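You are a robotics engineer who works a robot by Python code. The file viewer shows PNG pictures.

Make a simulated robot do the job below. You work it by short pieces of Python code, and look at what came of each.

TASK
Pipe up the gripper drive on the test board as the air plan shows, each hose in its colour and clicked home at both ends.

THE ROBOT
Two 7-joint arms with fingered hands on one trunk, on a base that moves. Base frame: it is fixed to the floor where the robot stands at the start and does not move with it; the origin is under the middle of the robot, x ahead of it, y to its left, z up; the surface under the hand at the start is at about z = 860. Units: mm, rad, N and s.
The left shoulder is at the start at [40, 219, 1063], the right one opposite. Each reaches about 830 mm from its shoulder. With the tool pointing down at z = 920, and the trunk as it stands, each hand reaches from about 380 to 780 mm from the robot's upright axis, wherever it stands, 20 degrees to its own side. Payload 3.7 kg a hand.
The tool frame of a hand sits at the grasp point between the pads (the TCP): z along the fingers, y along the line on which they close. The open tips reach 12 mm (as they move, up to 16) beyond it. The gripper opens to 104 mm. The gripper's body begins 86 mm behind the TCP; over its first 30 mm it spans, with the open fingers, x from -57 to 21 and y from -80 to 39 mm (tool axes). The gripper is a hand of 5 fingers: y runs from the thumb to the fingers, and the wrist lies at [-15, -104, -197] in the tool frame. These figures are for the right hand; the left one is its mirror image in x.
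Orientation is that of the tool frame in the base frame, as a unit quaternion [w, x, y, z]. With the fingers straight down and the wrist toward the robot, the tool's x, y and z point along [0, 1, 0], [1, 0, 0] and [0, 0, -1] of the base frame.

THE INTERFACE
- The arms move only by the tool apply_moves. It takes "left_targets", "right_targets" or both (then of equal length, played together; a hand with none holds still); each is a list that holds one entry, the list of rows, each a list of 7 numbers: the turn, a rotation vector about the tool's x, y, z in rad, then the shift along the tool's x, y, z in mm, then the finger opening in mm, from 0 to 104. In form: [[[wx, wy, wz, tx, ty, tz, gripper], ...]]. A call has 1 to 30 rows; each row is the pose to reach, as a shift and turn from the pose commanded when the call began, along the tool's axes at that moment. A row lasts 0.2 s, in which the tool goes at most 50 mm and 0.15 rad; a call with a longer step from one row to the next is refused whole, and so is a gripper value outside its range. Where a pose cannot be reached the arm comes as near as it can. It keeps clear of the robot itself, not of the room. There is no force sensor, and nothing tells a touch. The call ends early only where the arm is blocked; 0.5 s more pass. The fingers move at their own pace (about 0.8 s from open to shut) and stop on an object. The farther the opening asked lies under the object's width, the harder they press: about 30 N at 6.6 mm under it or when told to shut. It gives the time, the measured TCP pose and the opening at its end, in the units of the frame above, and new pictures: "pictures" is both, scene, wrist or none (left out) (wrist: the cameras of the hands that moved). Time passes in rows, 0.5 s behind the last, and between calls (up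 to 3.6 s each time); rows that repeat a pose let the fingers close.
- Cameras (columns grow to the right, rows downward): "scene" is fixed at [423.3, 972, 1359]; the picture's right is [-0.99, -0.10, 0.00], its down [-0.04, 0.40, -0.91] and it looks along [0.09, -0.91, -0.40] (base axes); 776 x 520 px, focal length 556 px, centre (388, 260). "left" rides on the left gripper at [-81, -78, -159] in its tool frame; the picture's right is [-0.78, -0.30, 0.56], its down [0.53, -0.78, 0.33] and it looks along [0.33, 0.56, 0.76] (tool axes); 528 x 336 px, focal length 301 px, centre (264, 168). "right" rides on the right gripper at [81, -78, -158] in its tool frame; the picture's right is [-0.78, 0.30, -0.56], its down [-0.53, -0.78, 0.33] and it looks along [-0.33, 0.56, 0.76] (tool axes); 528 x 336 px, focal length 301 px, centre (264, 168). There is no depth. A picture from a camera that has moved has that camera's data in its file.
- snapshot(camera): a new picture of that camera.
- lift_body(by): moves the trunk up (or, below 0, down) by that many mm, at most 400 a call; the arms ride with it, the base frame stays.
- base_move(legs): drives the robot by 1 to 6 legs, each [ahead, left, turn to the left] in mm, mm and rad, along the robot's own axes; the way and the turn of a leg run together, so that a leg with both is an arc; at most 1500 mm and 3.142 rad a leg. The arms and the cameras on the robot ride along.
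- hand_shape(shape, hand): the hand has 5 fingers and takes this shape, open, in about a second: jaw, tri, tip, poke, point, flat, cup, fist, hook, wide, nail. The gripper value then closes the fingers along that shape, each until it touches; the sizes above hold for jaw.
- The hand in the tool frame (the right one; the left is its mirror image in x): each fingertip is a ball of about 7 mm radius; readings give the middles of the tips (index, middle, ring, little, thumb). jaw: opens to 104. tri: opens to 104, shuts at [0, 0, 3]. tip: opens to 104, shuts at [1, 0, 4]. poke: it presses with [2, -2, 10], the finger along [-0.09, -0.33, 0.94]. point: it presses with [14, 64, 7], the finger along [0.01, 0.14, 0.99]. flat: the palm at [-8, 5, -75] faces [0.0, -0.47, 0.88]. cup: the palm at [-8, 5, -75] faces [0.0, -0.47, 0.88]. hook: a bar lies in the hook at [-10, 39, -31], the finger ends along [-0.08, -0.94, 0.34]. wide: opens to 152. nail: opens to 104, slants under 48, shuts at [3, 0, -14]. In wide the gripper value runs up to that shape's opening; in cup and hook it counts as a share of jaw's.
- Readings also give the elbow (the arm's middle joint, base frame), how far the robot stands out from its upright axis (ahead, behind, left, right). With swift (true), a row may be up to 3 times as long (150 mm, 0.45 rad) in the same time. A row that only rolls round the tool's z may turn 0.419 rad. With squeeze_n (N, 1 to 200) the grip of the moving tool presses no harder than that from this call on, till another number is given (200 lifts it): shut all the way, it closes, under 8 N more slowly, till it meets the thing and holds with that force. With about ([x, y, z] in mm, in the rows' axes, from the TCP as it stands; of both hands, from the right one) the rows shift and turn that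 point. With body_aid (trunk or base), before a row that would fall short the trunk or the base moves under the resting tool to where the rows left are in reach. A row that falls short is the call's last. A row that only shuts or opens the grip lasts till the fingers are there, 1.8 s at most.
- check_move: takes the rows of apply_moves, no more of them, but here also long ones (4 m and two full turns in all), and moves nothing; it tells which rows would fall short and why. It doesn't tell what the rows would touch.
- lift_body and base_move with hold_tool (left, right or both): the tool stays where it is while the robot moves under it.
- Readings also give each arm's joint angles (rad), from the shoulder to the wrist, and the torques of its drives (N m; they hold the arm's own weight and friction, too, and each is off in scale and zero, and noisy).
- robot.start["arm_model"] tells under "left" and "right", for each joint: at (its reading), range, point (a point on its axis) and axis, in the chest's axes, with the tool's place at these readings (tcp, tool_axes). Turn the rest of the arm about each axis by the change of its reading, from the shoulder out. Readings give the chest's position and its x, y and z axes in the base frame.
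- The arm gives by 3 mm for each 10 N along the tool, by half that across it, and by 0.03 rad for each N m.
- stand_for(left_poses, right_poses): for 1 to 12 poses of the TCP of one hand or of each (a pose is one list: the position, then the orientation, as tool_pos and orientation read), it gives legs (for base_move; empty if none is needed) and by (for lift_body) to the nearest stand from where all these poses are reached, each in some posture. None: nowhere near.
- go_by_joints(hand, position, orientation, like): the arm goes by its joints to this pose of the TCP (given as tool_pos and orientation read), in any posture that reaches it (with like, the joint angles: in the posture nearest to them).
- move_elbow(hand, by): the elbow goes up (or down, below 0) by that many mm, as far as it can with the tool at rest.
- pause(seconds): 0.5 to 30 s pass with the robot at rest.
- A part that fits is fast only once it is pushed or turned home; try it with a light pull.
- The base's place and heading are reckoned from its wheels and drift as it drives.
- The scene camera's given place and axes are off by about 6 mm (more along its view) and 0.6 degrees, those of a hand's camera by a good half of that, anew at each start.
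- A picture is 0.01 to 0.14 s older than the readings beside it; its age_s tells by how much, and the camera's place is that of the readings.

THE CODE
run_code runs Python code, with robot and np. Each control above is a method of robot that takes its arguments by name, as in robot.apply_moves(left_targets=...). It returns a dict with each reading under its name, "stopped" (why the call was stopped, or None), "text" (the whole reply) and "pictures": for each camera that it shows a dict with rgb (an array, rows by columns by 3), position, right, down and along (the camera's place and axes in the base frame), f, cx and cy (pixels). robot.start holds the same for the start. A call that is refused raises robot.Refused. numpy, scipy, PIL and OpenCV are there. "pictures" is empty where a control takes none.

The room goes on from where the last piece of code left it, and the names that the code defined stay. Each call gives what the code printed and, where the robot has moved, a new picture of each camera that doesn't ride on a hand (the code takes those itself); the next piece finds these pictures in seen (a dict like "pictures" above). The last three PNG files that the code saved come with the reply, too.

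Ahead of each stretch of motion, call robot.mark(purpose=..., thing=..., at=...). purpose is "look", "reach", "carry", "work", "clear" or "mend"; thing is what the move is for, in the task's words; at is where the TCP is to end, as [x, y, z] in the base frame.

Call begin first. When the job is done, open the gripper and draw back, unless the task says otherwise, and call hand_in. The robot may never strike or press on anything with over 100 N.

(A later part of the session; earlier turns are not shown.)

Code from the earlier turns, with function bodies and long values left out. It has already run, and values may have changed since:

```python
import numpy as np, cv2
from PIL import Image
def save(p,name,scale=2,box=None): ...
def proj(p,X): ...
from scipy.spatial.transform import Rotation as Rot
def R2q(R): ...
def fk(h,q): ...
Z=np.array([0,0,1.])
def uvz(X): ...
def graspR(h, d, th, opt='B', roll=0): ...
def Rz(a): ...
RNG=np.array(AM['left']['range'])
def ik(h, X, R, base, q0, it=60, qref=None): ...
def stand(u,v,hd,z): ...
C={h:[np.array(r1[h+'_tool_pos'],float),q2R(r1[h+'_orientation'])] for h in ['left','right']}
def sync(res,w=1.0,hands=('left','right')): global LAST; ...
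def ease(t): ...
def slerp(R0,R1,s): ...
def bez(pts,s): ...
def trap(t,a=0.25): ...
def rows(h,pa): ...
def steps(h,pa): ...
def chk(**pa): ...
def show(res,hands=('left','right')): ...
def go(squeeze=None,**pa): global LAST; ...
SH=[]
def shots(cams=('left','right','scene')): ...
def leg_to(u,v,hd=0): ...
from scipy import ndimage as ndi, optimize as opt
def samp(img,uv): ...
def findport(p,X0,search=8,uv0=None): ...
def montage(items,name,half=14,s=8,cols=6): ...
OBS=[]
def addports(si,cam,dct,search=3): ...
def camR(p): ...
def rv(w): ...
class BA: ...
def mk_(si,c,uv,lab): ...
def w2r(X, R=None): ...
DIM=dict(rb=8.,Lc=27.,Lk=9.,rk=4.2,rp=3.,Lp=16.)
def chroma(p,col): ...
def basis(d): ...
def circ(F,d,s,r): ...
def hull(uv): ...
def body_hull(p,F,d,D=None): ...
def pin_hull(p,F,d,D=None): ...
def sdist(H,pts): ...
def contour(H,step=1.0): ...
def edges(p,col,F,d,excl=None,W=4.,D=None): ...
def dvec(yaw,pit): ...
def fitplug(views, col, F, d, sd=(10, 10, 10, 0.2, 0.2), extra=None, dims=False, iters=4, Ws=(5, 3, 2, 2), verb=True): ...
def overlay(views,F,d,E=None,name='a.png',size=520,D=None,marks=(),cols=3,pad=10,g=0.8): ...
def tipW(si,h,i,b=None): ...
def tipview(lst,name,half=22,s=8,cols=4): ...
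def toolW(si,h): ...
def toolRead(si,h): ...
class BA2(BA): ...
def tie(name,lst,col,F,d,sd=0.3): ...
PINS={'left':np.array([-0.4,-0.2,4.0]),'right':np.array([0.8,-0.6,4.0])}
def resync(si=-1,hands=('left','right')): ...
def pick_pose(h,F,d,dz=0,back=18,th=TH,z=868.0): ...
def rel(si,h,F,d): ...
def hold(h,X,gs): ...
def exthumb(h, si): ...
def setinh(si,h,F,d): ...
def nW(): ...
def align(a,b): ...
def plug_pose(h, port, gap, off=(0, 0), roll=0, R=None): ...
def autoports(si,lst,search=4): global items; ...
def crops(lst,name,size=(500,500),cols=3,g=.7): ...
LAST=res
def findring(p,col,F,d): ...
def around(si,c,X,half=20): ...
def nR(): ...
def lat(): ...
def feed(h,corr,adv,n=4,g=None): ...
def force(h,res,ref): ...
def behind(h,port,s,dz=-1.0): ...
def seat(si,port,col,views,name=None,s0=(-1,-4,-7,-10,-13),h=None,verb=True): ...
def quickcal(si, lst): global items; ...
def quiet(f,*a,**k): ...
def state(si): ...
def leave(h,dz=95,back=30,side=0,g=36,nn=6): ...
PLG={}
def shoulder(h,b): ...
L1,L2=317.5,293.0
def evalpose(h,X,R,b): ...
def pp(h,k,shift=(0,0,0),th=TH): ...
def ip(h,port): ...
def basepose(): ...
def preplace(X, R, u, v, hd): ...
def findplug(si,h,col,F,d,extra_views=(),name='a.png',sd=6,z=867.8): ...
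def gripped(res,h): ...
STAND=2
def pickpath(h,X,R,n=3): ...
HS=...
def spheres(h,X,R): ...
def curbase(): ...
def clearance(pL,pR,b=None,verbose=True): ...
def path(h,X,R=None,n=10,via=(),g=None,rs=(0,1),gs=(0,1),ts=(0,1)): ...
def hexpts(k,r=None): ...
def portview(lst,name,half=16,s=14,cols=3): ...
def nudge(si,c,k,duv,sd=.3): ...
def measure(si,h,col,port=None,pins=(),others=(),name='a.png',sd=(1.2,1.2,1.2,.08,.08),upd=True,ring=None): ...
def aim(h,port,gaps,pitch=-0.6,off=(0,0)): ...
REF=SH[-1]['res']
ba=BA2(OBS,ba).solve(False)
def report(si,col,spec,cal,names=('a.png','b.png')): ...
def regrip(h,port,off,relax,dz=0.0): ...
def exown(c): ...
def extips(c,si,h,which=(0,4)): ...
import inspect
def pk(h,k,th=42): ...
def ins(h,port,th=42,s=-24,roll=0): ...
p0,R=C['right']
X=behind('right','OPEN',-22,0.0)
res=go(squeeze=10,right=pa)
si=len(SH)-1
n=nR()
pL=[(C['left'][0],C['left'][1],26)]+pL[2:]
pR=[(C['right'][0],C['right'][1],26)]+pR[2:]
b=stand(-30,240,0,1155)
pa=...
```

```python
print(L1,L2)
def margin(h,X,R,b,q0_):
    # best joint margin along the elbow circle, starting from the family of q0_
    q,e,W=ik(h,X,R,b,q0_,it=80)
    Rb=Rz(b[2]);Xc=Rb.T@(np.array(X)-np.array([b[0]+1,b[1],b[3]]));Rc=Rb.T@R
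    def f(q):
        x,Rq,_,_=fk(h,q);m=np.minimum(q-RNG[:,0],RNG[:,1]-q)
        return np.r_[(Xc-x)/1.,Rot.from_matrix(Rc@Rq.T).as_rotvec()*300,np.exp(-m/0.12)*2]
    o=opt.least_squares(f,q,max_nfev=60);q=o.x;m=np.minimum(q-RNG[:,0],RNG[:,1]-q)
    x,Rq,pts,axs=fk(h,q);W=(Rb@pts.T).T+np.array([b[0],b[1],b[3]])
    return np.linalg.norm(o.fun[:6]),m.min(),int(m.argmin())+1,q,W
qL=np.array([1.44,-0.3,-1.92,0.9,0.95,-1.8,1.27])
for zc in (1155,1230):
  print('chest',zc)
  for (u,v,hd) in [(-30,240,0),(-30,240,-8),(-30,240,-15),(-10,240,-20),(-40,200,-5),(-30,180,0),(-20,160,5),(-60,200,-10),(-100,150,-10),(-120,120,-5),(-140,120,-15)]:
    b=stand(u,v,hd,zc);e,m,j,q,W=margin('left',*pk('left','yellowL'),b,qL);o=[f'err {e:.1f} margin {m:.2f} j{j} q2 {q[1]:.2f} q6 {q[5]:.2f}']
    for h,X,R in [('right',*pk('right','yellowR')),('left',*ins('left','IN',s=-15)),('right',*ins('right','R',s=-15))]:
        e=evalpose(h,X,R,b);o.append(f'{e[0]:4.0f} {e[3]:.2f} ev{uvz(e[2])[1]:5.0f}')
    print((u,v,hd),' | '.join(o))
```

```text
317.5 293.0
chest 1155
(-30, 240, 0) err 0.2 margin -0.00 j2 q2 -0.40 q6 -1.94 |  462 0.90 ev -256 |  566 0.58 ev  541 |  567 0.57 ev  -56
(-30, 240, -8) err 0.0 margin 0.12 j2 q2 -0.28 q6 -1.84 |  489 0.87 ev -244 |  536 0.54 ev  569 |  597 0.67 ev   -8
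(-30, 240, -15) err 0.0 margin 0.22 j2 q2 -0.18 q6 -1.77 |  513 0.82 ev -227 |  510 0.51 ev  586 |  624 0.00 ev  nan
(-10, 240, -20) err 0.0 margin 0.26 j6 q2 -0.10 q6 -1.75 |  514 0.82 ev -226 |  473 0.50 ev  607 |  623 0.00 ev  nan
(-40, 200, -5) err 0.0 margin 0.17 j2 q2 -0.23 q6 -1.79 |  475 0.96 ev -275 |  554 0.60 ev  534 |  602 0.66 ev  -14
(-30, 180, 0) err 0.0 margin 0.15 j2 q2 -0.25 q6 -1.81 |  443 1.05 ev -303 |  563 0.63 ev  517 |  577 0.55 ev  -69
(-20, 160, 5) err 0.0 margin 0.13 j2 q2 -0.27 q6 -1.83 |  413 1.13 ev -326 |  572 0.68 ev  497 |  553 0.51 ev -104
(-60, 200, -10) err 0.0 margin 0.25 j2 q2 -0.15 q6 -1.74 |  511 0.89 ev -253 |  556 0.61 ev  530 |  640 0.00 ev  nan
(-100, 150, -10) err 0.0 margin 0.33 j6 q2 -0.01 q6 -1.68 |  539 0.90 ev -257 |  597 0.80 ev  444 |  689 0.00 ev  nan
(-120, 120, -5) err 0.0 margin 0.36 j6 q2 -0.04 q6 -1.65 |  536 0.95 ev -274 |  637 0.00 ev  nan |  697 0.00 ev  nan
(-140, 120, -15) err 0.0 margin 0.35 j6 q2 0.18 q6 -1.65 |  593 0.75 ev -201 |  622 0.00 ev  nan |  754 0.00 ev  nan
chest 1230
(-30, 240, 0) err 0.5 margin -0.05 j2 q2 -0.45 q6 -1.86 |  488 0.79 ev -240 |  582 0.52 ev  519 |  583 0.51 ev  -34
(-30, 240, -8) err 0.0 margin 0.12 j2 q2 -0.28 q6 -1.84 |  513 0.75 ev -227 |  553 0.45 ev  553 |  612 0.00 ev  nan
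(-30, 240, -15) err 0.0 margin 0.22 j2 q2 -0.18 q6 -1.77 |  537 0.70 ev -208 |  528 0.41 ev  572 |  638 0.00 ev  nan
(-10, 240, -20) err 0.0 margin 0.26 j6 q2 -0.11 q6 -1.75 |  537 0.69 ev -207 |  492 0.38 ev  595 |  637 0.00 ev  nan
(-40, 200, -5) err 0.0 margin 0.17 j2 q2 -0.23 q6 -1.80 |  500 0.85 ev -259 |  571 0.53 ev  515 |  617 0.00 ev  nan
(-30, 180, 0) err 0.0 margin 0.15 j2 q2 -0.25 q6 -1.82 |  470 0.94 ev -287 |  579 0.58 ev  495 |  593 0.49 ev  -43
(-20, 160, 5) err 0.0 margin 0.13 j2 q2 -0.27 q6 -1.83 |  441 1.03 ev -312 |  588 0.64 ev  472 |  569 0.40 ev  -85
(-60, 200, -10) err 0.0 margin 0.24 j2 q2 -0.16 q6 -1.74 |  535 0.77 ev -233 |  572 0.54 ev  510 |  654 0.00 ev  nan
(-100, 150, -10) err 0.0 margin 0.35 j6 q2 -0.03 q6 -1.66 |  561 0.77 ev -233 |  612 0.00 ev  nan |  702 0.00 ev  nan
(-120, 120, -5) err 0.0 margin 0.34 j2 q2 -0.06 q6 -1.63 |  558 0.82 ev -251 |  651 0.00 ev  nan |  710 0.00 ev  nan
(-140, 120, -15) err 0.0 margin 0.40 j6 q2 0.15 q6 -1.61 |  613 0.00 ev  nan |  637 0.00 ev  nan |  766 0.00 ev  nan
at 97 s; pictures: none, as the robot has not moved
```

```python
for zc in (1155,):
  for (u,v,hd) in [(25,240,-17),(25,240,-22),(25,270,-22),(25,200,-17),(10,220,-15),(10,240,-18),(0,220,-12),(20,270,-17),(20,300,-24)]:
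    b=stand(u,v,hd,zc);e,m,j,q,W=margin('left',*pk('left','yellowL'),b,qL);o=[f'err {e:.1f} margin {m:.2f} j{j} q2 {q[1]:.2f} q6 {q[5]:.2f} el {uvz(W[3]).round(0)}']
    for h,X,R in [('right',*pk('right','yellowR')),('left',*ins('left','IN',s=-20)),('right',*ins('right','R',s=-20))]:
        e=evalpose(h,X,R,b);o.append(f'{e[0]:4.0f} {e[3]:.2f} ev{uvz(e[2])[1]:5.0f}')
    print((u,v,hd),' | '.join(o))
# what the left arm did at the earlier picks
for i,s in enumerate(SH):
    r=s['res']
    if uvz(r['left_tool_pos'])[2]<930 and uvz(r['left_tool_pos'])[0]<660 and abs(uvz(r['left_tool_pos'])[2]-914)>6 or i<3: print(i,uvz(r['left_tool_pos']).round(0),np.round(r['left_joint angles'],2),uvz(r['left_elbow']).round(0),r['chest position'][2])
```

```text
(25, 240, -17) err 0.0 margin 0.22 j2 q2 -0.18 q6 -1.77 el [ 396.  279. 1203.] |  471 0.89 ev -252 |  444 0.50 ev  625 |  572 0.59 ev  -49
(25, 240, -22) err 0.0 margin 0.26 j6 q2 -0.10 q6 -1.75 el [ 410.  269. 1214.] |  489 0.86 ev -240 |  427 0.50 ev  630 |  591 0.65 ev  -19
(25, 270, -22) err 0.0 margin 0.23 j2 q2 -0.17 q6 -1.78 el [ 400.  279. 1203.] |  501 0.79 ev -214 |  430 0.51 ev  641 |  588 0.67 ev  -10
(25, 200, -17) err 0.0 margin 0.27 j6 q2 -0.09 q6 -1.74 el [ 408.  267. 1217.] |  458 0.99 ev -284 |  443 0.50 ev  609 |  579 0.57 ev  -58
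(10, 220, -15) err 0.0 margin 0.25 j2 q2 -0.15 q6 -1.76 el [ 383.  280. 1204.] |  471 0.93 ev -266 |  465 0.50 ev  607 |  582 0.60 ev  -44
(10, 240, -18) err 0.0 margin 0.25 j2 q2 -0.15 q6 -1.76 el [ 386.  280. 1203.] |  488 0.86 ev -243 |  455 0.50 ev  619 |  591 0.65 ev  -20
(0, 220, -12) err 0.0 margin 0.21 j2 q2 -0.19 q6 -1.77 el [ 366.  288. 1192.] |  469 0.93 ev -267 |  485 0.51 ev  597 |  581 0.59 ev  -47
(20, 270, -17) err 0.0 margin 0.16 j2 q2 -0.24 q6 -1.82 el [ 383.  292. 1186.] |  487 0.81 ev -224 |  453 0.50 ev  633 |  574 0.62 ev  -33
(20, 300, -24) err 0.0 margin 0.20 j2 q2 -0.21 q6 -1.80 el [ 390.  287. 1193.] |  526 0.69 ev -178 |  433 0.53 ev  649 |  599 0.76 ev   29
0 [ 448.  332. 1145.] [ 1.73  0.7  -0.78  1.6   1.18 -2.01  0.67] [ 208.  455. 1120.] 1061.9
1 [ 448.  333. 1147.] [ 1.73  0.7  -0.78  1.6   1.18 -2.01  0.67] [ 209.  456. 1111.] 1061.9
2 [ 501.  448. 1144.] [ 1.48  0.82 -0.78  1.84  1.15 -1.88  0.76] [ 269.  645. 1151.] 1154.6
4 [466. 551. 871.] [ 1.13  0.89 -1.45  1.96  0.37 -1.87  0.96] [ 235.  656. 1066.] 1156.3
5 [466. 553. 871.] [ 1.13  0.89 -1.45  1.96  0.37 -1.87  0.96] [ 235.  656. 1066.] 1156.7
6 [467. 553. 871.] [ 1.13  0.89 -1.45  1.96  0.37 -1.87  0.96] [ 235.  656. 1066.] 1156.7
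38 [642.  92. 906.] [ 1.45  0.15 -1.7   1.18  0.65 -1.78  0.98] [ 438.  255. 1117.] 1155.5
39 [642.  92. 873.] [ 1.39  0.14 -1.71  1.14  0.62 -1.74  1.  ] [ 434.  254. 1098.] 1155.5
at 97 s; pictures: none, as the robot has not moved
```

```python
n=nR()
pL=leave('left',dz=85,back=90,side=15,g=36,nn=5);pR=leave('right',dz=80,back=30,side=0,g=36,nn=5)
pL=[(C['left'][0],C['left'][1],26)]+pL[2:];pR=[(C['right'][0],C['right'][1],27)]+pR[2:]
A=clearance(pL,pR)
assert A[:,13].min()>-305
robot.mark(purpose='clear',thing='green hose',at=[float(v) for v in pL[-1][0]])
res=go(left=pL,right=pR)
shots()
si=len(SH)-1
crops([around(si,'left',ba.pt('B')-nW()*15,45),around(si,'left',ba.pt('OPEN')-nW()*15,45),around(si,'right',ba.pt('B')-nW()*15,45),around(si,'right',ba.pt('OPEN')-nW()*15,45),around(si,'scene',ba.pt('B')-nW()*15,45)],'a.png',size=(400,400))
```

```text
L uvz        R uvz       | L board sil table | R board sil table | hands elbowR reachL reachR bendL bendR span
[[ 654.   53.  925.  663.  -60.  924.    9.  149.   68.   -1.  289.   67.   26. -260.  443.  555.   65.   75.  113.]
 [ 619.   59.  972.  652.  -60.  968.   45.  181.  115.   12.  291.  112.   36. -276.  403.  540.   77.   78.  123.]
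 [ 565.   69.  999.  634.  -59.  993.  104.  216.  142.   34.  294.  137.   49. -292.  350.  522.   89.   79.  145.]]
stopped: None t 98.9 base [48.4, 114.8, -0.473] chest [52.1, 113.0, 1154.6] out [656.0, 349.0, 501.0, 400.0]
left uvz [564.8  68.9 998. ] dev uvz [-0.5  0.2 -0.9] rot [-0.003 -0.     0.001] w 34.3 elbow [ 410.  457. 1209.] q [ 1.83  0.79 -1.86  2.06  0.88 -0.8   0.16] 
    tips [0.3, 24.7, 4.2] [0.1, -26.4, 2.9]
right uvz [633.6 -62.2 992.5] dev uvz [-0.  -2.8 -1. ] rot [ 0.002 -0.001  0.   ] w 37.1 elbow [ 257. -293. 1145.] q [ 1.54  0.42 -1.51  1.23  1.95 -0.79 -1.48] 
    tips [-0.2, 24.5, 4.2] [-0.4, -26.0, 1.8]
shot 49
at 99 s; pictures: scene, a.png
```

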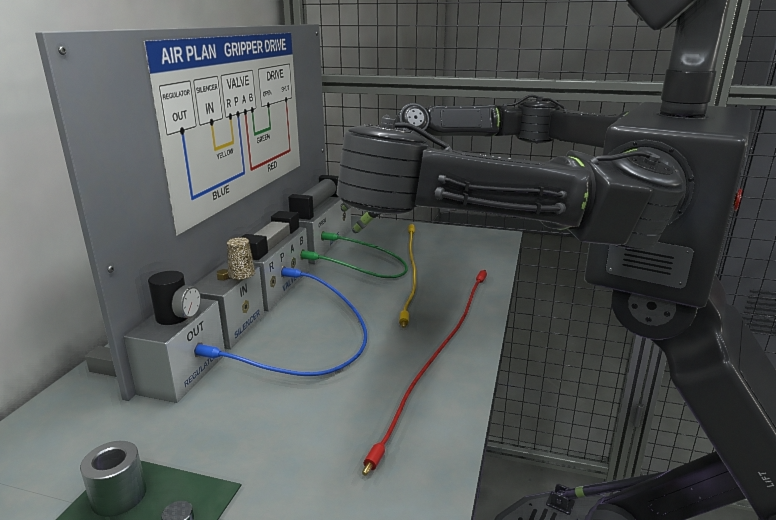

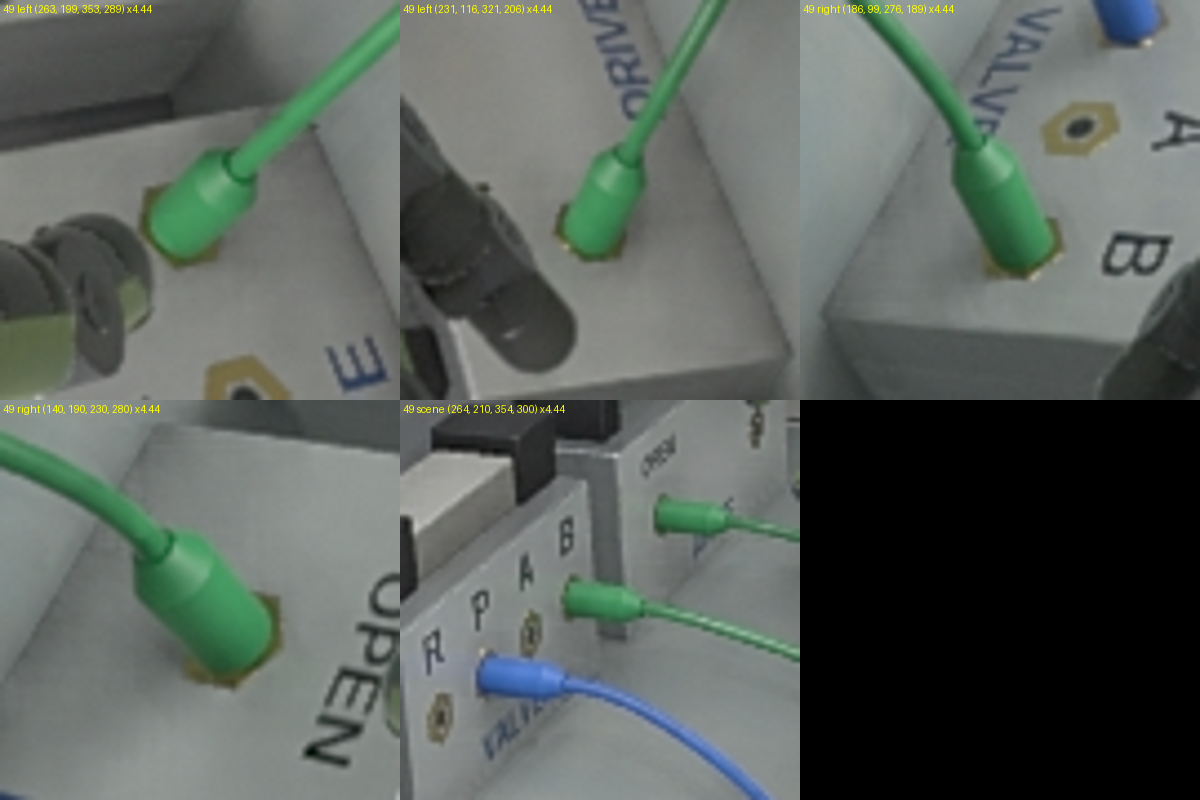

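```python
quickcal(si,{'left':['A'],'right':['A','SHUT']})
for port in ('B','OPEN'): seat(si,port,'green',['left','right','scene'],s0=(-1,-4))
leg=leg_to(20,225,-17);print(leg)
robot.mark(purpose='reach',thing='yellow hose',at=[float(v) for v in pk('left','yellowL')[0]])
res=robot.base_move(legs=[leg],hold_tool='right')
STAND+=1;sync(res);show(res)
shots();si=len(SH)-1
save(SH[si]['left'],'a.png',2);save(SH[si]['right'],'b.png',2)
```

```text
quickcal residual right [ -8.4 -50.4  13.8  40.  -22.6 -65.4  82.  -74.2   1.7  76.8]
B: front -0.14 mm off the face, yaw -1.2 pitch -0.4 n 103 
OPEN: front 0.62 mm off the face, yaw -3.4 pitch -2.8 n 81 
[-36.39339148345252, 96.94125046433042, -0.006092879672443485]
stopped: None t 101.9 base [62.2, 218.5, -0.483] chest [63.5, 215.7, 1157.3] out [693.0, 346.0, 500.0, 424.0]
left uvz [557.  169.5 999. ] dev uvz [0. 0. 0.] rot [ 0.  0. -0.] w 34.3 elbow [ 407.  557. 1216.] q [ 1.83  0.79 -1.87  2.06  0.87 -0.8   0.17] 
    tips [0.3, 24.7, 4.2] [0.1, -26.4, 2.9]
right uvz [632.9 -61.2 993.8] dev uvz [0. 0. 0.] rot [0. 0. 0.] w 37.1 elbow [ 227. -211. 1135.] q [ 1.48  0.5  -1.37  1.02  2.06 -0.99 -1.79] 
    tips [-0.2, 24.5, 4.2] [-0.4, -26.0, 1.8]
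shot 50
at 102 s; pictures: scene, a.png, b.png
```

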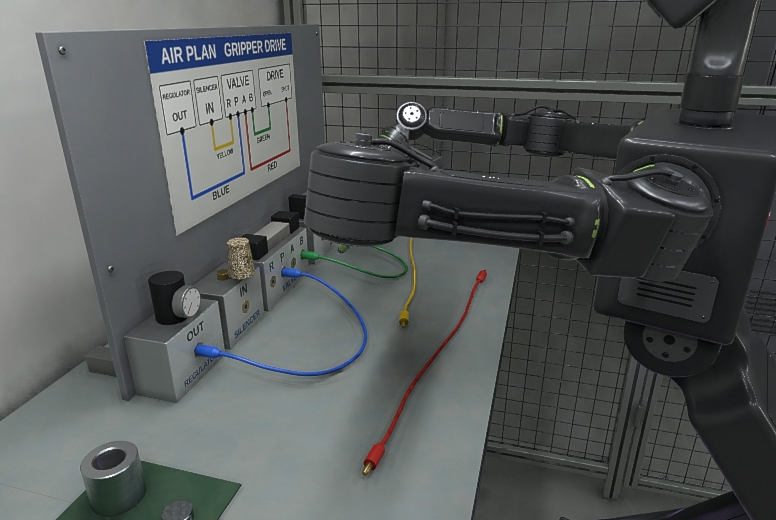

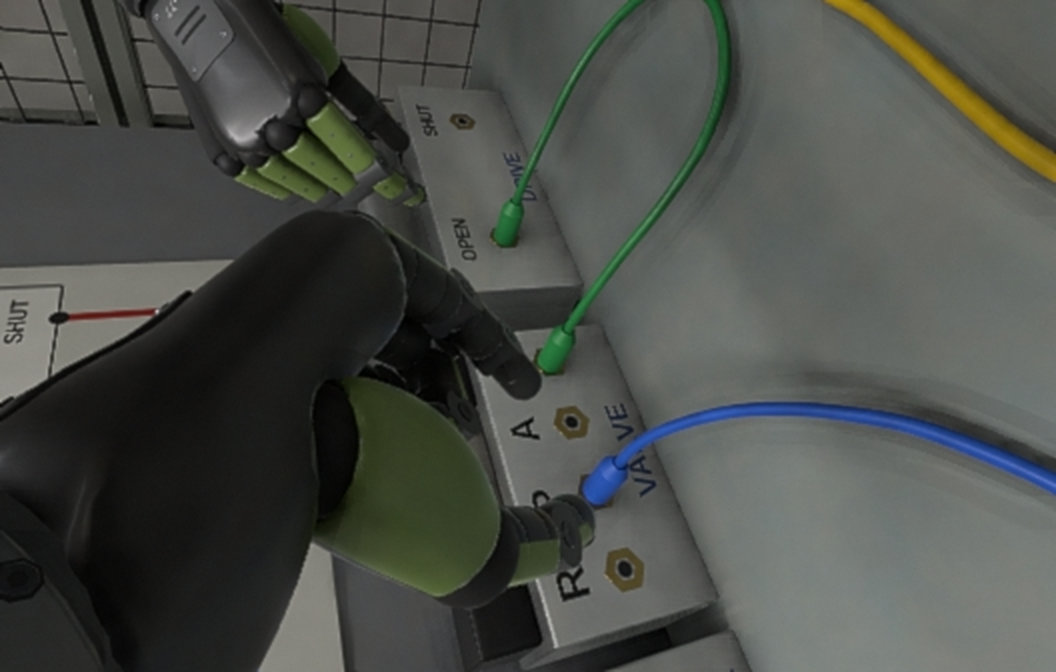

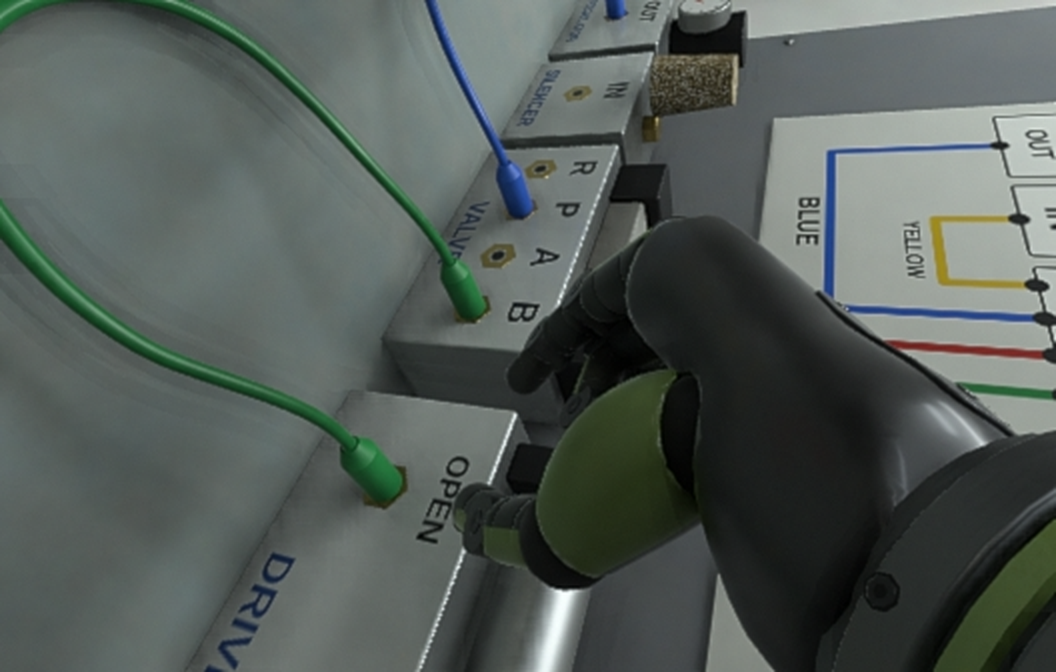

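```python
ba.x[ba.ix[(49,'right')]]=0
items=[];n0=len(OBS)
for c,k,uv in [('left','SHUT',(231,61)),('left','A',(286,211)),('left','R',(312,285)),('right','A',(249,128)),('right','R',(270,84)),('right','IN',(289,46))]:
    p=ba.cam(si,c);u=findport(p,ba.pt(k),3,uv0=np.array(uv,float));OBS.append((si,c,k,u));print(c,k,u.round(1),(u-proj(p,ba.pt(k))).round(1))
ba=BA2(OBS,ba).solve(True)
portview([(si,o[1],o[2]) for o in OBS[n0:]],'a.png',half=14,s=12)
```

```text
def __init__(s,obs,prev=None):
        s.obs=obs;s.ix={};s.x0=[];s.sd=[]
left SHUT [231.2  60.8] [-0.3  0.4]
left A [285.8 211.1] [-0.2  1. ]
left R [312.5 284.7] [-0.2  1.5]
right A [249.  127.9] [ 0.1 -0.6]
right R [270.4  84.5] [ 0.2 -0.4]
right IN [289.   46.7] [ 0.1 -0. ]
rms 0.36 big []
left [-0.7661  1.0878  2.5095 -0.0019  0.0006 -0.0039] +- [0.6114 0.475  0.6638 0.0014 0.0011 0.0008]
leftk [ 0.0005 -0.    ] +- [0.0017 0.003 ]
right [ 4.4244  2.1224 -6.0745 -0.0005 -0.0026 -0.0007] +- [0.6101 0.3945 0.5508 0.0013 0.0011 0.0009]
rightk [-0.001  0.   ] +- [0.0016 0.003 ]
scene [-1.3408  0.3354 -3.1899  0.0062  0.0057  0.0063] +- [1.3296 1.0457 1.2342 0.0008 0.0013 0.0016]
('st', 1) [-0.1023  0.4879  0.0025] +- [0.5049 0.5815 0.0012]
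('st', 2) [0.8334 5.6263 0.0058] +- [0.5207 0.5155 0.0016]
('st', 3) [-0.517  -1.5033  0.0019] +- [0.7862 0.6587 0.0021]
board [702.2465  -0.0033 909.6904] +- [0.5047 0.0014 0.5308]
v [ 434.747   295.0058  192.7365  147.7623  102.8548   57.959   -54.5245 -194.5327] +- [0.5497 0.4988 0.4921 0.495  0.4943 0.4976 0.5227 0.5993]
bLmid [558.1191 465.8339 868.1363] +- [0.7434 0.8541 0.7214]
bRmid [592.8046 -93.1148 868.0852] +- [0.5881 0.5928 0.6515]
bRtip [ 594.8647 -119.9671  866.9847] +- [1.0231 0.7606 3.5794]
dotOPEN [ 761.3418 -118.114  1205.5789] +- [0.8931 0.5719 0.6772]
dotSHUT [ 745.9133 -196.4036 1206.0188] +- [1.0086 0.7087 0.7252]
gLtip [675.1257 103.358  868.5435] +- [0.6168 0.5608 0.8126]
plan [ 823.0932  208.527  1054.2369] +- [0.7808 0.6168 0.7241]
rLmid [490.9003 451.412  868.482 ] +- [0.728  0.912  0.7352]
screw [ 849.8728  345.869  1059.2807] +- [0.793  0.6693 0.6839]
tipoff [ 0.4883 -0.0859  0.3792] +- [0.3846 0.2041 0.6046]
at 102 s; pictures: a.png
```

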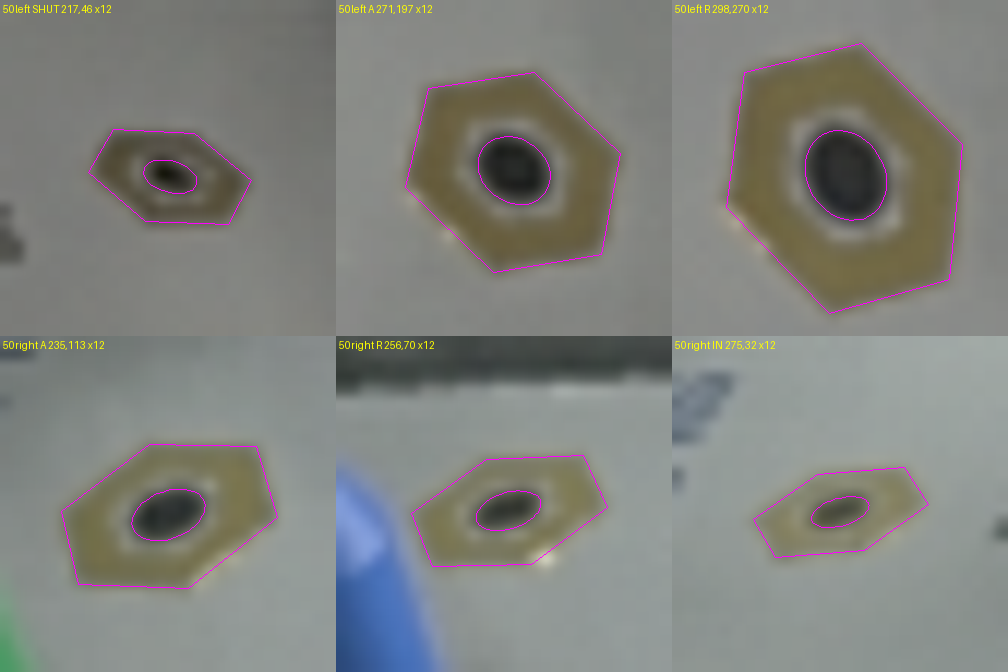

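```python
for k,nm in (('yellowL','a.png'),('yellowR','b.png')):
    F,d=PLG[k];v=[(ba.cam(49,'scene'),None)]
    F2,d2,E,D=fitplug(v,'yellow',F,d,sd=(5,5,.3,.15,.012),Ws=(3,2,2),iters=3);overlay(v,F2,d2,E,nm,size=360);print(k,uvz(F).round(1),uvz(F2).round(1))
    if k=='yellowL': PLG[k]=(F2,d2)
XL,RL=pick_pose('left',*PLG['yellowL'],dz=40,back=20,th=43);XR,RR=pick_pose('right',*PLG['yellowR'],dz=40,back=19,th=42)
N=14
pL=path('left',XL,RL,N,via=[np.r_[XL[:2],985]],g=36);pR=path('right',XR,RR,N,via=[np.r_[XR[:2],985]],g=36)
A=clearance(pL,pR);chk(left=pL,right=pR)
```

```text
yellow front [476.76 119.89 868.  ] uvz [447.1  204.38 868.  ] yaw 91.6 pitch 0.1 sig [0.45 2.01 0.3 ] [1.5 0.7] n [27] rms [np.float64(0.21)] []
yellowL [447.1 205.8 868. ] [447.1 204.4 868. ]
yellow front [ 488.75 -367.55  867.97] uvz [ 547.31 -272.8   867.97] yaw -87.4 pitch -0.0 sig [1.01 4.62 0.3 ] [3.2 0.7] n [13] rms [np.float64(0.36)] []
yellowR [ 547.2 -271.6  868. ] [ 547.3 -272.8  868. ]
   L uvz        R uvz       | L board sil table | R board sil table | hands elbowR reachL reachR bendL bendR span
[[ 546.  170.  997.  623.  -82.  993.  124.  143.  141.   44.  319.  136.  168. -227.  335.  539.  102.   89.  264.]
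 [ 517.  173.  990.  597. -136.  987.  153.  161.  133.   70.  374.  130.  204. -261.  318.  505.  141.   73.  319.]
 [ 490.  175.  978.  573. -187.  976.  185.  185.  121.   94.  419.  119.  238. -282.  328.  477.  177.   63.  372.]
 [ 470.  177.  961.  555. -224.  960.  203.  208.  104.  115.  451.  103.  183. -289.  360.  459.  202.   63.  410.]
 [ 457.  178.  940.  544. -247.  940.  207.  218.   83.  122.  468.   83.  123. -288.  405.  450.  217.   73.  434.]
 [ 453.  178.  919.  540. -256.  919.  202.  217.   62.  120.  448.   62.   70. -278.  451.  453.  224.   90.  442.]
 [ 452.  178.  911.  540. -256.  912.  197.  216.   54.  119.  433.   54.   53. -271.  468.  458.  225.   98.  443.]]
left max step (np.float64(16.6), 0.155)
right max step (np.float64(33.2), 0.125)
every row is in reach
left fingertips at the last pose, as now bent (base frame): [[502.0, 96.0, 907.0], [474.0, 66.0, 952.0], [469.0, 72.0, 968.0], [469.0, 77.0, 981.0], [451.0, 94.0, 908.0]]
right fingertips at the last pose, as now bent (base frame): [[509.0, -351.0, 908.0], [480.0, -323.0, 951.0], [477.0, -330.0, 968.0], [475.0, -334.0, 980.0], [458.0, -350.0, 909.0]]
at 102 s; pictures: scene, a.png, b.png
```

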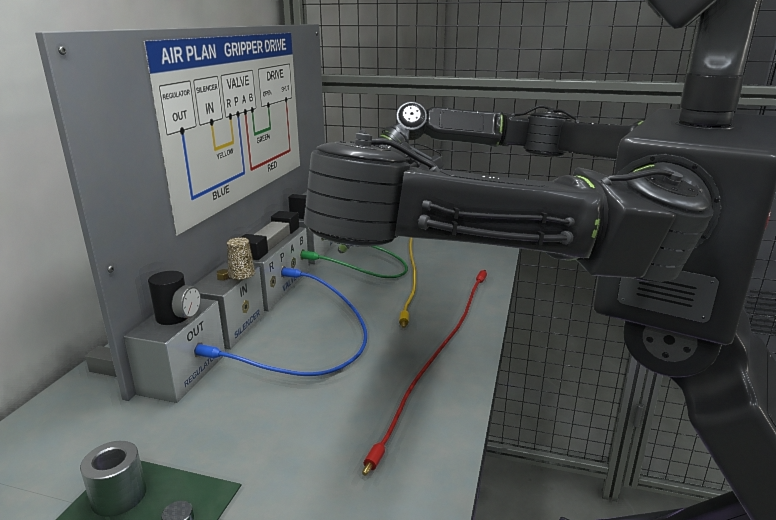

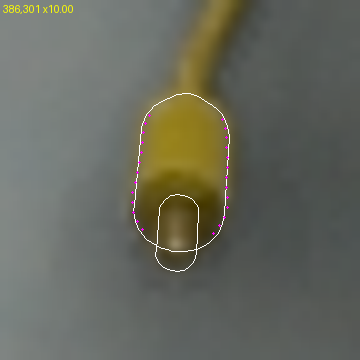

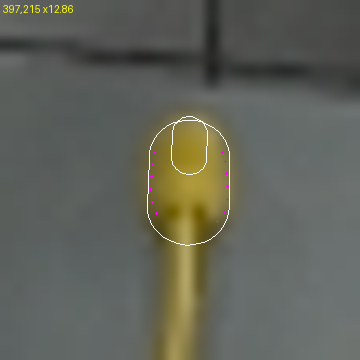

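```python
N=16
pL=path('left',XL,RL,N,via=[np.r_[XL[:2],985]],g=36);pR=path('right',XR,RR,N,via=[np.r_[XR[:2],985]],g=36)
t=robot.check_move(left_targets=[rows('left',pL+[(XL-Z*41,RL,30)])],right_targets=[rows('right',pR+[(XR-Z*41,RR,30)])])['text'];print(t[:300])
assert t.startswith('every row')
robot.mark(purpose='reach',thing='yellow hose plugs',at=[float(v) for v in XL-Z*41])
res=go(left=pL,right=pR)
shots();si=len(SH)-1
FL,dL=findplug(si,'left','yellow',*PLG['yellowL'],name='a.png');FR,dR=findplug(si,'right','yellow',*PLG['yellowR'],name='b.png')
im=Image.new('RGB',(1056,336));im.paste(Image.fromarray(SH[si]['left']['rgb']),(0,0));im.paste(Image.fromarray(SH[si]['right']['rgb']),(528,0));im.resize((1584,504)).save('c.png')
```

```text
every row is in reach
left fingertips at the last pose, as now bent (base frame): [[502.0, 96.0, 866.0], [474.0, 66.0, 910.0], [469.0, 72.0, 927.0], [469.0, 77.0, 940.0], [451.0, 94.0, 867.0]]
right fingertips at the last pose, as now bent (base frame): [[510.0, -351.0, 867.0], [480.0, -323.0, 910.0
stopped: None t 106.2 base [62.1, 218.4, -0.483] chest [62.2, 213.6, 1158.7] out [674.0, 346.0, 277.0, 507.0]
left uvz [451.5 177.6 911.2] dev uvz [-1.  -0.5  0. ] rot [0.001 0.004 0.001] w 34.3 elbow [ 412.  303. 1187.] q [ 1.69 -0.04 -2.01  1.53  1.36 -2.01  1.74] 
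    tips [0.3, 24.7, 4.2] [0.1, -26.4, 2.9]
right uvz [ 540.2 -254.8  910.7] dev uvz [ 0.6  1.2 -0.8] rot [0.    0.003 0.002] w 37.6 elbow [ 148. -271. 1122.] q [ 1.41  0.82 -1.62  1.6   0.52 -1.03  0.39] 
    tips [-0.2, 24.5, 4.2] [-0.4, -26.0, 1.8]
shot 51
yellow front [476.1  120.35 867.72] uvz [446.38 204.71 867.72] yaw 90.9 pitch -0.2 sig [0.23 0.67 0.29] [0.6 0.6] n [70] rms [np.float64(0.45)] []
yellow front [ 489.26 -367.2   867.88] uvz [ 547.75 -272.37  867.88] yaw -86.9 pitch -0.2 sig [0.24 0.56 0.27] [0.5 0.6] n [80] rms [np.float64(0.13)] []
at 106 s; pictures: scene, a.png, b.png, c.png
```

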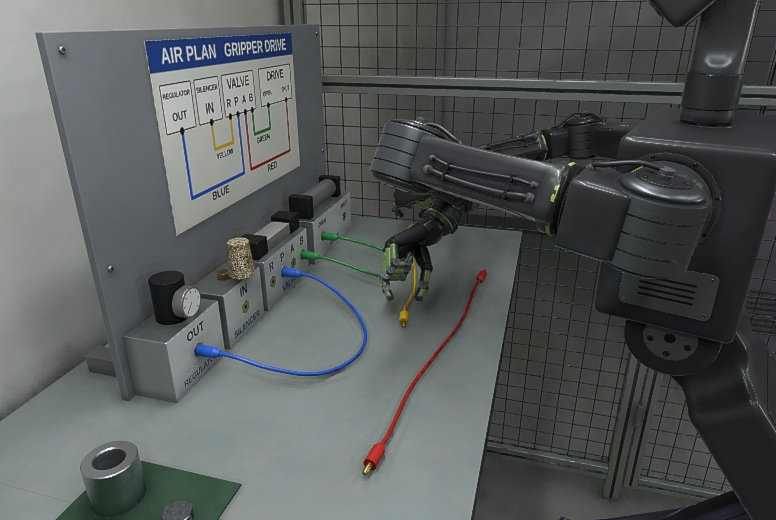

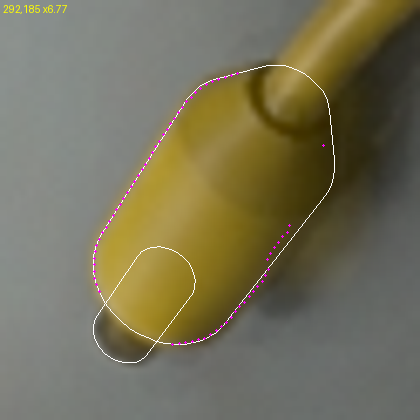

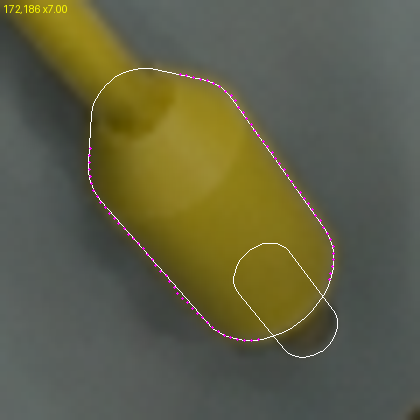

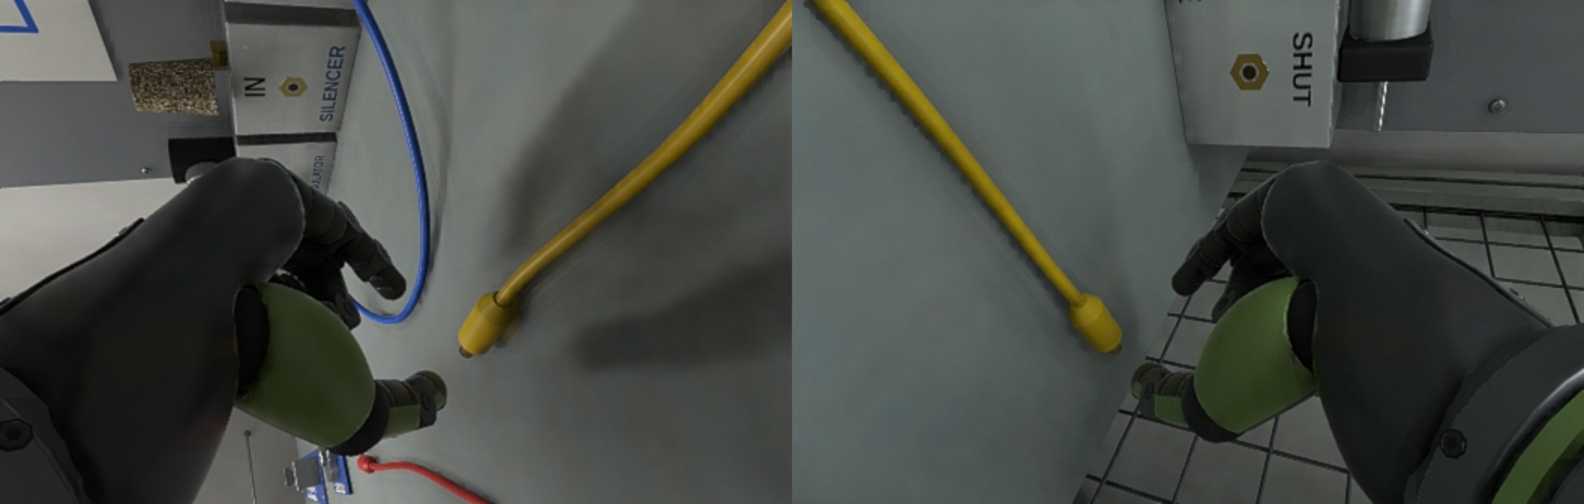

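```python
resync()
XL,RL=pick_pose('left',FL,dL,z=867.0,back=20,th=43);XR,RR=pick_pose('right',FR,dR,z=867.0,back=19,th=42)
pL=pickpath('left',XL,RL);pR=pickpath('right',XR,RR)
t=robot.check_move(left_targets=[rows('left',pL)],right_targets=[rows('right',pR)])['text'];print(t[:100]);assert t.startswith('every row')
robot.mark(purpose='reach',thing='yellow hose plugs',at=[float(v) for v in XL])
res=go(squeeze=10,left=pL,right=pR)
print(gripped(res,'left'),gripped(res,'right'))
shots(('left','right'));si=len(SH)-1
setinh(si,'left',FL,dL);setinh(si,'right',FR,dR)
measure(si,'left','yellow',name='a.png');measure(si,'right','yellow',name='b.png')
```

```text
every row is in reach
left fingertips at the last pose, as now bent (base frame): [[502.0, 96.0, 867
stopped: None t 108.5 base [62.1, 218.4, -0.483] chest [62.1, 214.4, 1154.6] out [664.0, 348.0, 277.0, 508.0]
left uvz [452.3 178.4 871.6] dev uvz [ 0.8 -0.   1.4] rot [ 0.005 -0.007  0.006] w 12.4 elbow [ 414.  299. 1153.] q [ 1.59 -0.04 -2.02  1.5   1.27 -2.01  1.75] 
    tips [-0.9, 12.8, 4.8] [-0.1, -14.5, 2.7]
right uvz [ 537.6 -257.8  872.1] dev uvz [-1.9 -0.8  1.6] rot [ 0.001 -0.008 -0.001] w 19.2 elbow [ 144. -271. 1098.] q [ 1.33  0.82 -1.63  1.56  0.45 -0.94  0.42] 
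    tips [1.0, 12.5, 2.5] [0.3, -13.8, 1.9]
27.3 26.3
shot 52
left in hand [13.67 -1.48 17.77] [0.725 0.006 0.689]
right in hand [-12.88   0.08  17.05] [-0.741 -0.     0.671]
yellow front [477.35 119.55 868.02] uvz [447.75 204.15 868.02] yaw 90.7 pitch -0.2 sig [0.73 1.06 0.48] [1.3 0.8] n [35] rms [np.float64(0.11)] []
  ring [278.5 209.1] 0.27 extra res [-0.7 -0.6] tips [array([-18.7, -13.1,  -1.4]), array([-19.7,  14. ,   0.5])]
left in hand [13.26 -0.24 17.  ] [0.725 0.008 0.688]
yellow front [ 489.26 -366.46  868.72] uvz [ 547.61 -271.64  868.72] yaw -84.3 pitch -0.9 sig [0.84 0.99 0.64] [2.  1.7] n [46] rms [np.float64(0.19)] []
  ring [245.7 202.1] 0 extra res [] tips [array([-18.8,  13.2,  -0.1]), array([-19.9, -12.9,   0.6])]
right in hand [-12.89   0.13  15.93] [-0.733  0.046  0.679]
at 108 s; pictures: scene, a.png, b.png
```

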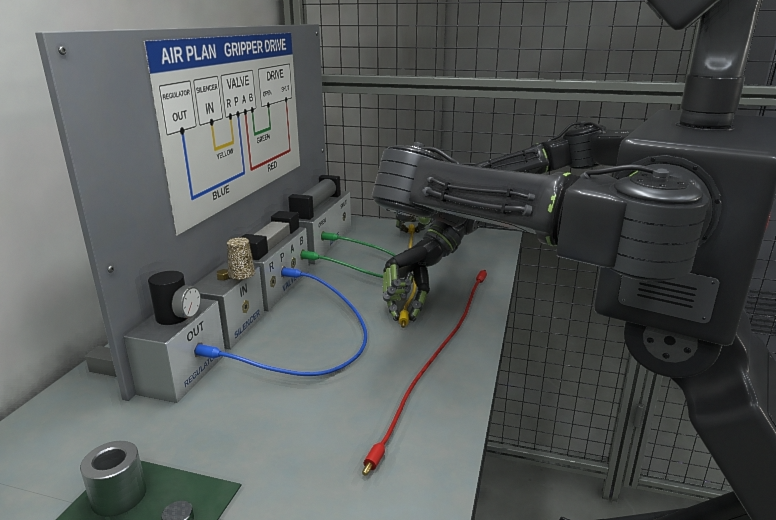

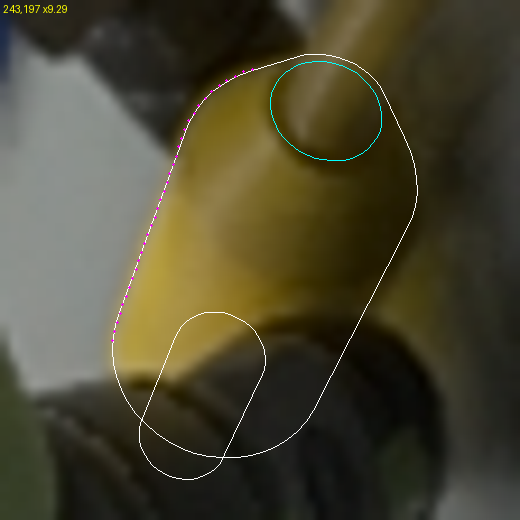

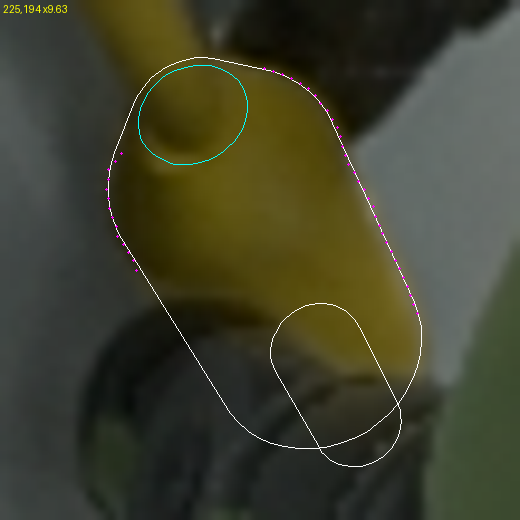

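```python
n=nR()
XL,RL=w2r(*plug_pose('left','IN',10));XR,RR=w2r(*plug_pose('right','R',10))
N=20
pL=path('left',XL,RL,N,via=[C['left'][0]+Z*90,XL-n*80+Z*45],rs=(0.05,0.85))
pR=path('right',XR,RR,N,via=[C['right'][0]+Z*120+lat()*20,XR-n*110+Z*70-lat()*30],rs=(0.05,0.8))
A=clearance(pL,pR);chk(left=pL,right=pR)
print(A[:,-1].max(),A[:,12].min())
```

```text
L uvz        R uvz       | L board sil table | R board sil table | hands elbowR reachL reachR bendL bendR span
[[ 452.  179.  877.  539. -255.  880.  199.  220.   20.  120.  441.   23.   60. -272.  469.  462.  220.   90.  442.]
 [ 456.  182.  896.  540. -239.  905.  204.  215.   38.  122.  453.   47.   77. -280.  439.  447.  218.   83.  429.]
 [ 470.  194.  919.  542. -191.  934.  195.  202.   61.  126.  420.   77.  102. -284.  389.  426.  210.   76.  392.]
 [ 494.  212.  934.  547. -120.  954.  177.  176.   77.  123.  359.   97.  123. -277.  343.  411.  193.   73.  337.]
 [ 524.  234.  942.  557.  -38.  963.  150.  135.   85.  110.  292.  106.  139. -257.  312.  411.  162.   69.  275.]
 [ 559.  255.  943.  572.   44.  961.  110.   94.   85.   92.  218.  104.   93. -223.  310.  431.  120.   62.  212.]
 [ 596.  274.  937.  595.  117.  951.   70.   58.   79.   69.  148.   93.   57. -178.  343.  469.   76.   55.  157.]
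 [ 630.  285.  926.  625.  166.  933.   35.   40.   68.   39.   92.   75.   30. -128.  388.  511.   53.   52.  119.]
 [ 650.  288.  916.  648.  184.  918.   15.   26.   59.   16.   63.   61.   15.  -95.  412.  538.   49.   50.  104.]
 [ 657.  288.  913.  656.  187.  913.    8.   20.   55.    8.   56.   55.   12.  -84.  419.  548.   49.   50.  101.]]
left max step (np.float64(20.8), 0.138)
right max step (np.float64(42.4), 0.107)
every row is in reach
left fingertips at the last pose, as now bent (base frame): [[698.0, 152.0, 910.0], [671.0, 172.0, 956.0], [678.0, 175.0, 972.0], [682.0, 175.0, 984.0], [703.0, 178.0, 911.0]]
right fingertips at the last pose, as now bent (base frame): [[683.0, 77.0, 909.0], [646.0, 71.0, 960.0], [652.0, 66.0, 977.0], [658.0, 65.0, 989.0], [677.0, 51.0, 911.0]]
443.77236372288576 12.483951814591322
at 108 s; pictures: scene
```

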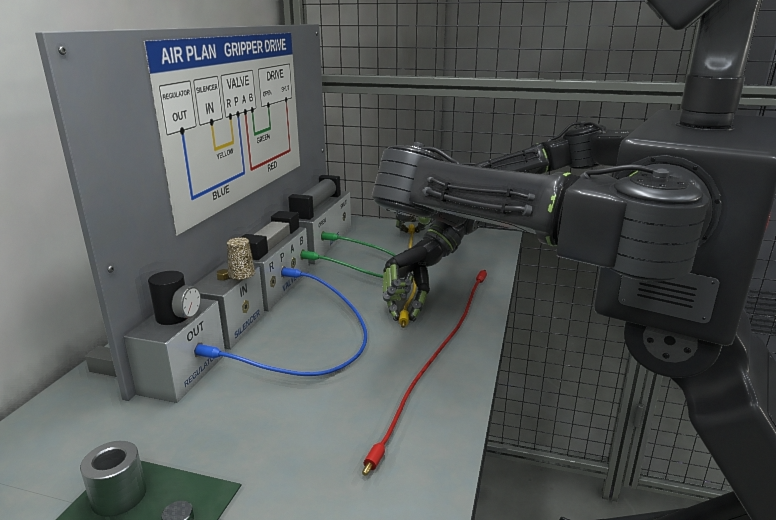

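```python
robot.mark(purpose='carry',thing='yellow hose to IN and R',at=[float(v) for v in XL])
res=go(squeeze=10,left=pL,right=pR)
print(gripped(res,'left'),gripped(res,'right'))
shots();si=len(SH)-1
save(SH[si]['left'],'a.png',2);save(SH[si]['right'],'b.png',2);save(SH[si]['scene'],'c.png',5,box=(180,220,420,400))
```

```text
stopped: None t 113.6 base [62.1, 218.4, -0.483] chest [64.5, 216.4, 1159.3] out [638.0, 345.0, 548.0, 289.0]
left uvz [655.  286.1 913. ] dev uvz [-1.8 -2.2  0.1] rot [ 0.001 -0.004  0.007] w 10.6 elbow [ 379.  607. 1211.] q [ 1.87  0.95 -2.3   1.78  0.73 -0.21  0.03] 
    tips [-0.9, 12.8, 4.8] [-0.1, -14.5, 2.7]
right uvz [654.9 185.6 912.5] dev uvz [-1.5 -1.7 -0.1] rot [ 0.002 -0.002 -0.   ] w 13.8 elbow [ 295.  -90. 1125.] q [ 1.46  0.07 -1.7   1.09  1.61 -0.44 -1.09] 
    tips [-0.2, 14.3, 3.8] [0.9, -13.7, 2.4]
27.3 28.0
shot 53
at 114 s; pictures: scene, a.png, b.png, c.png
```

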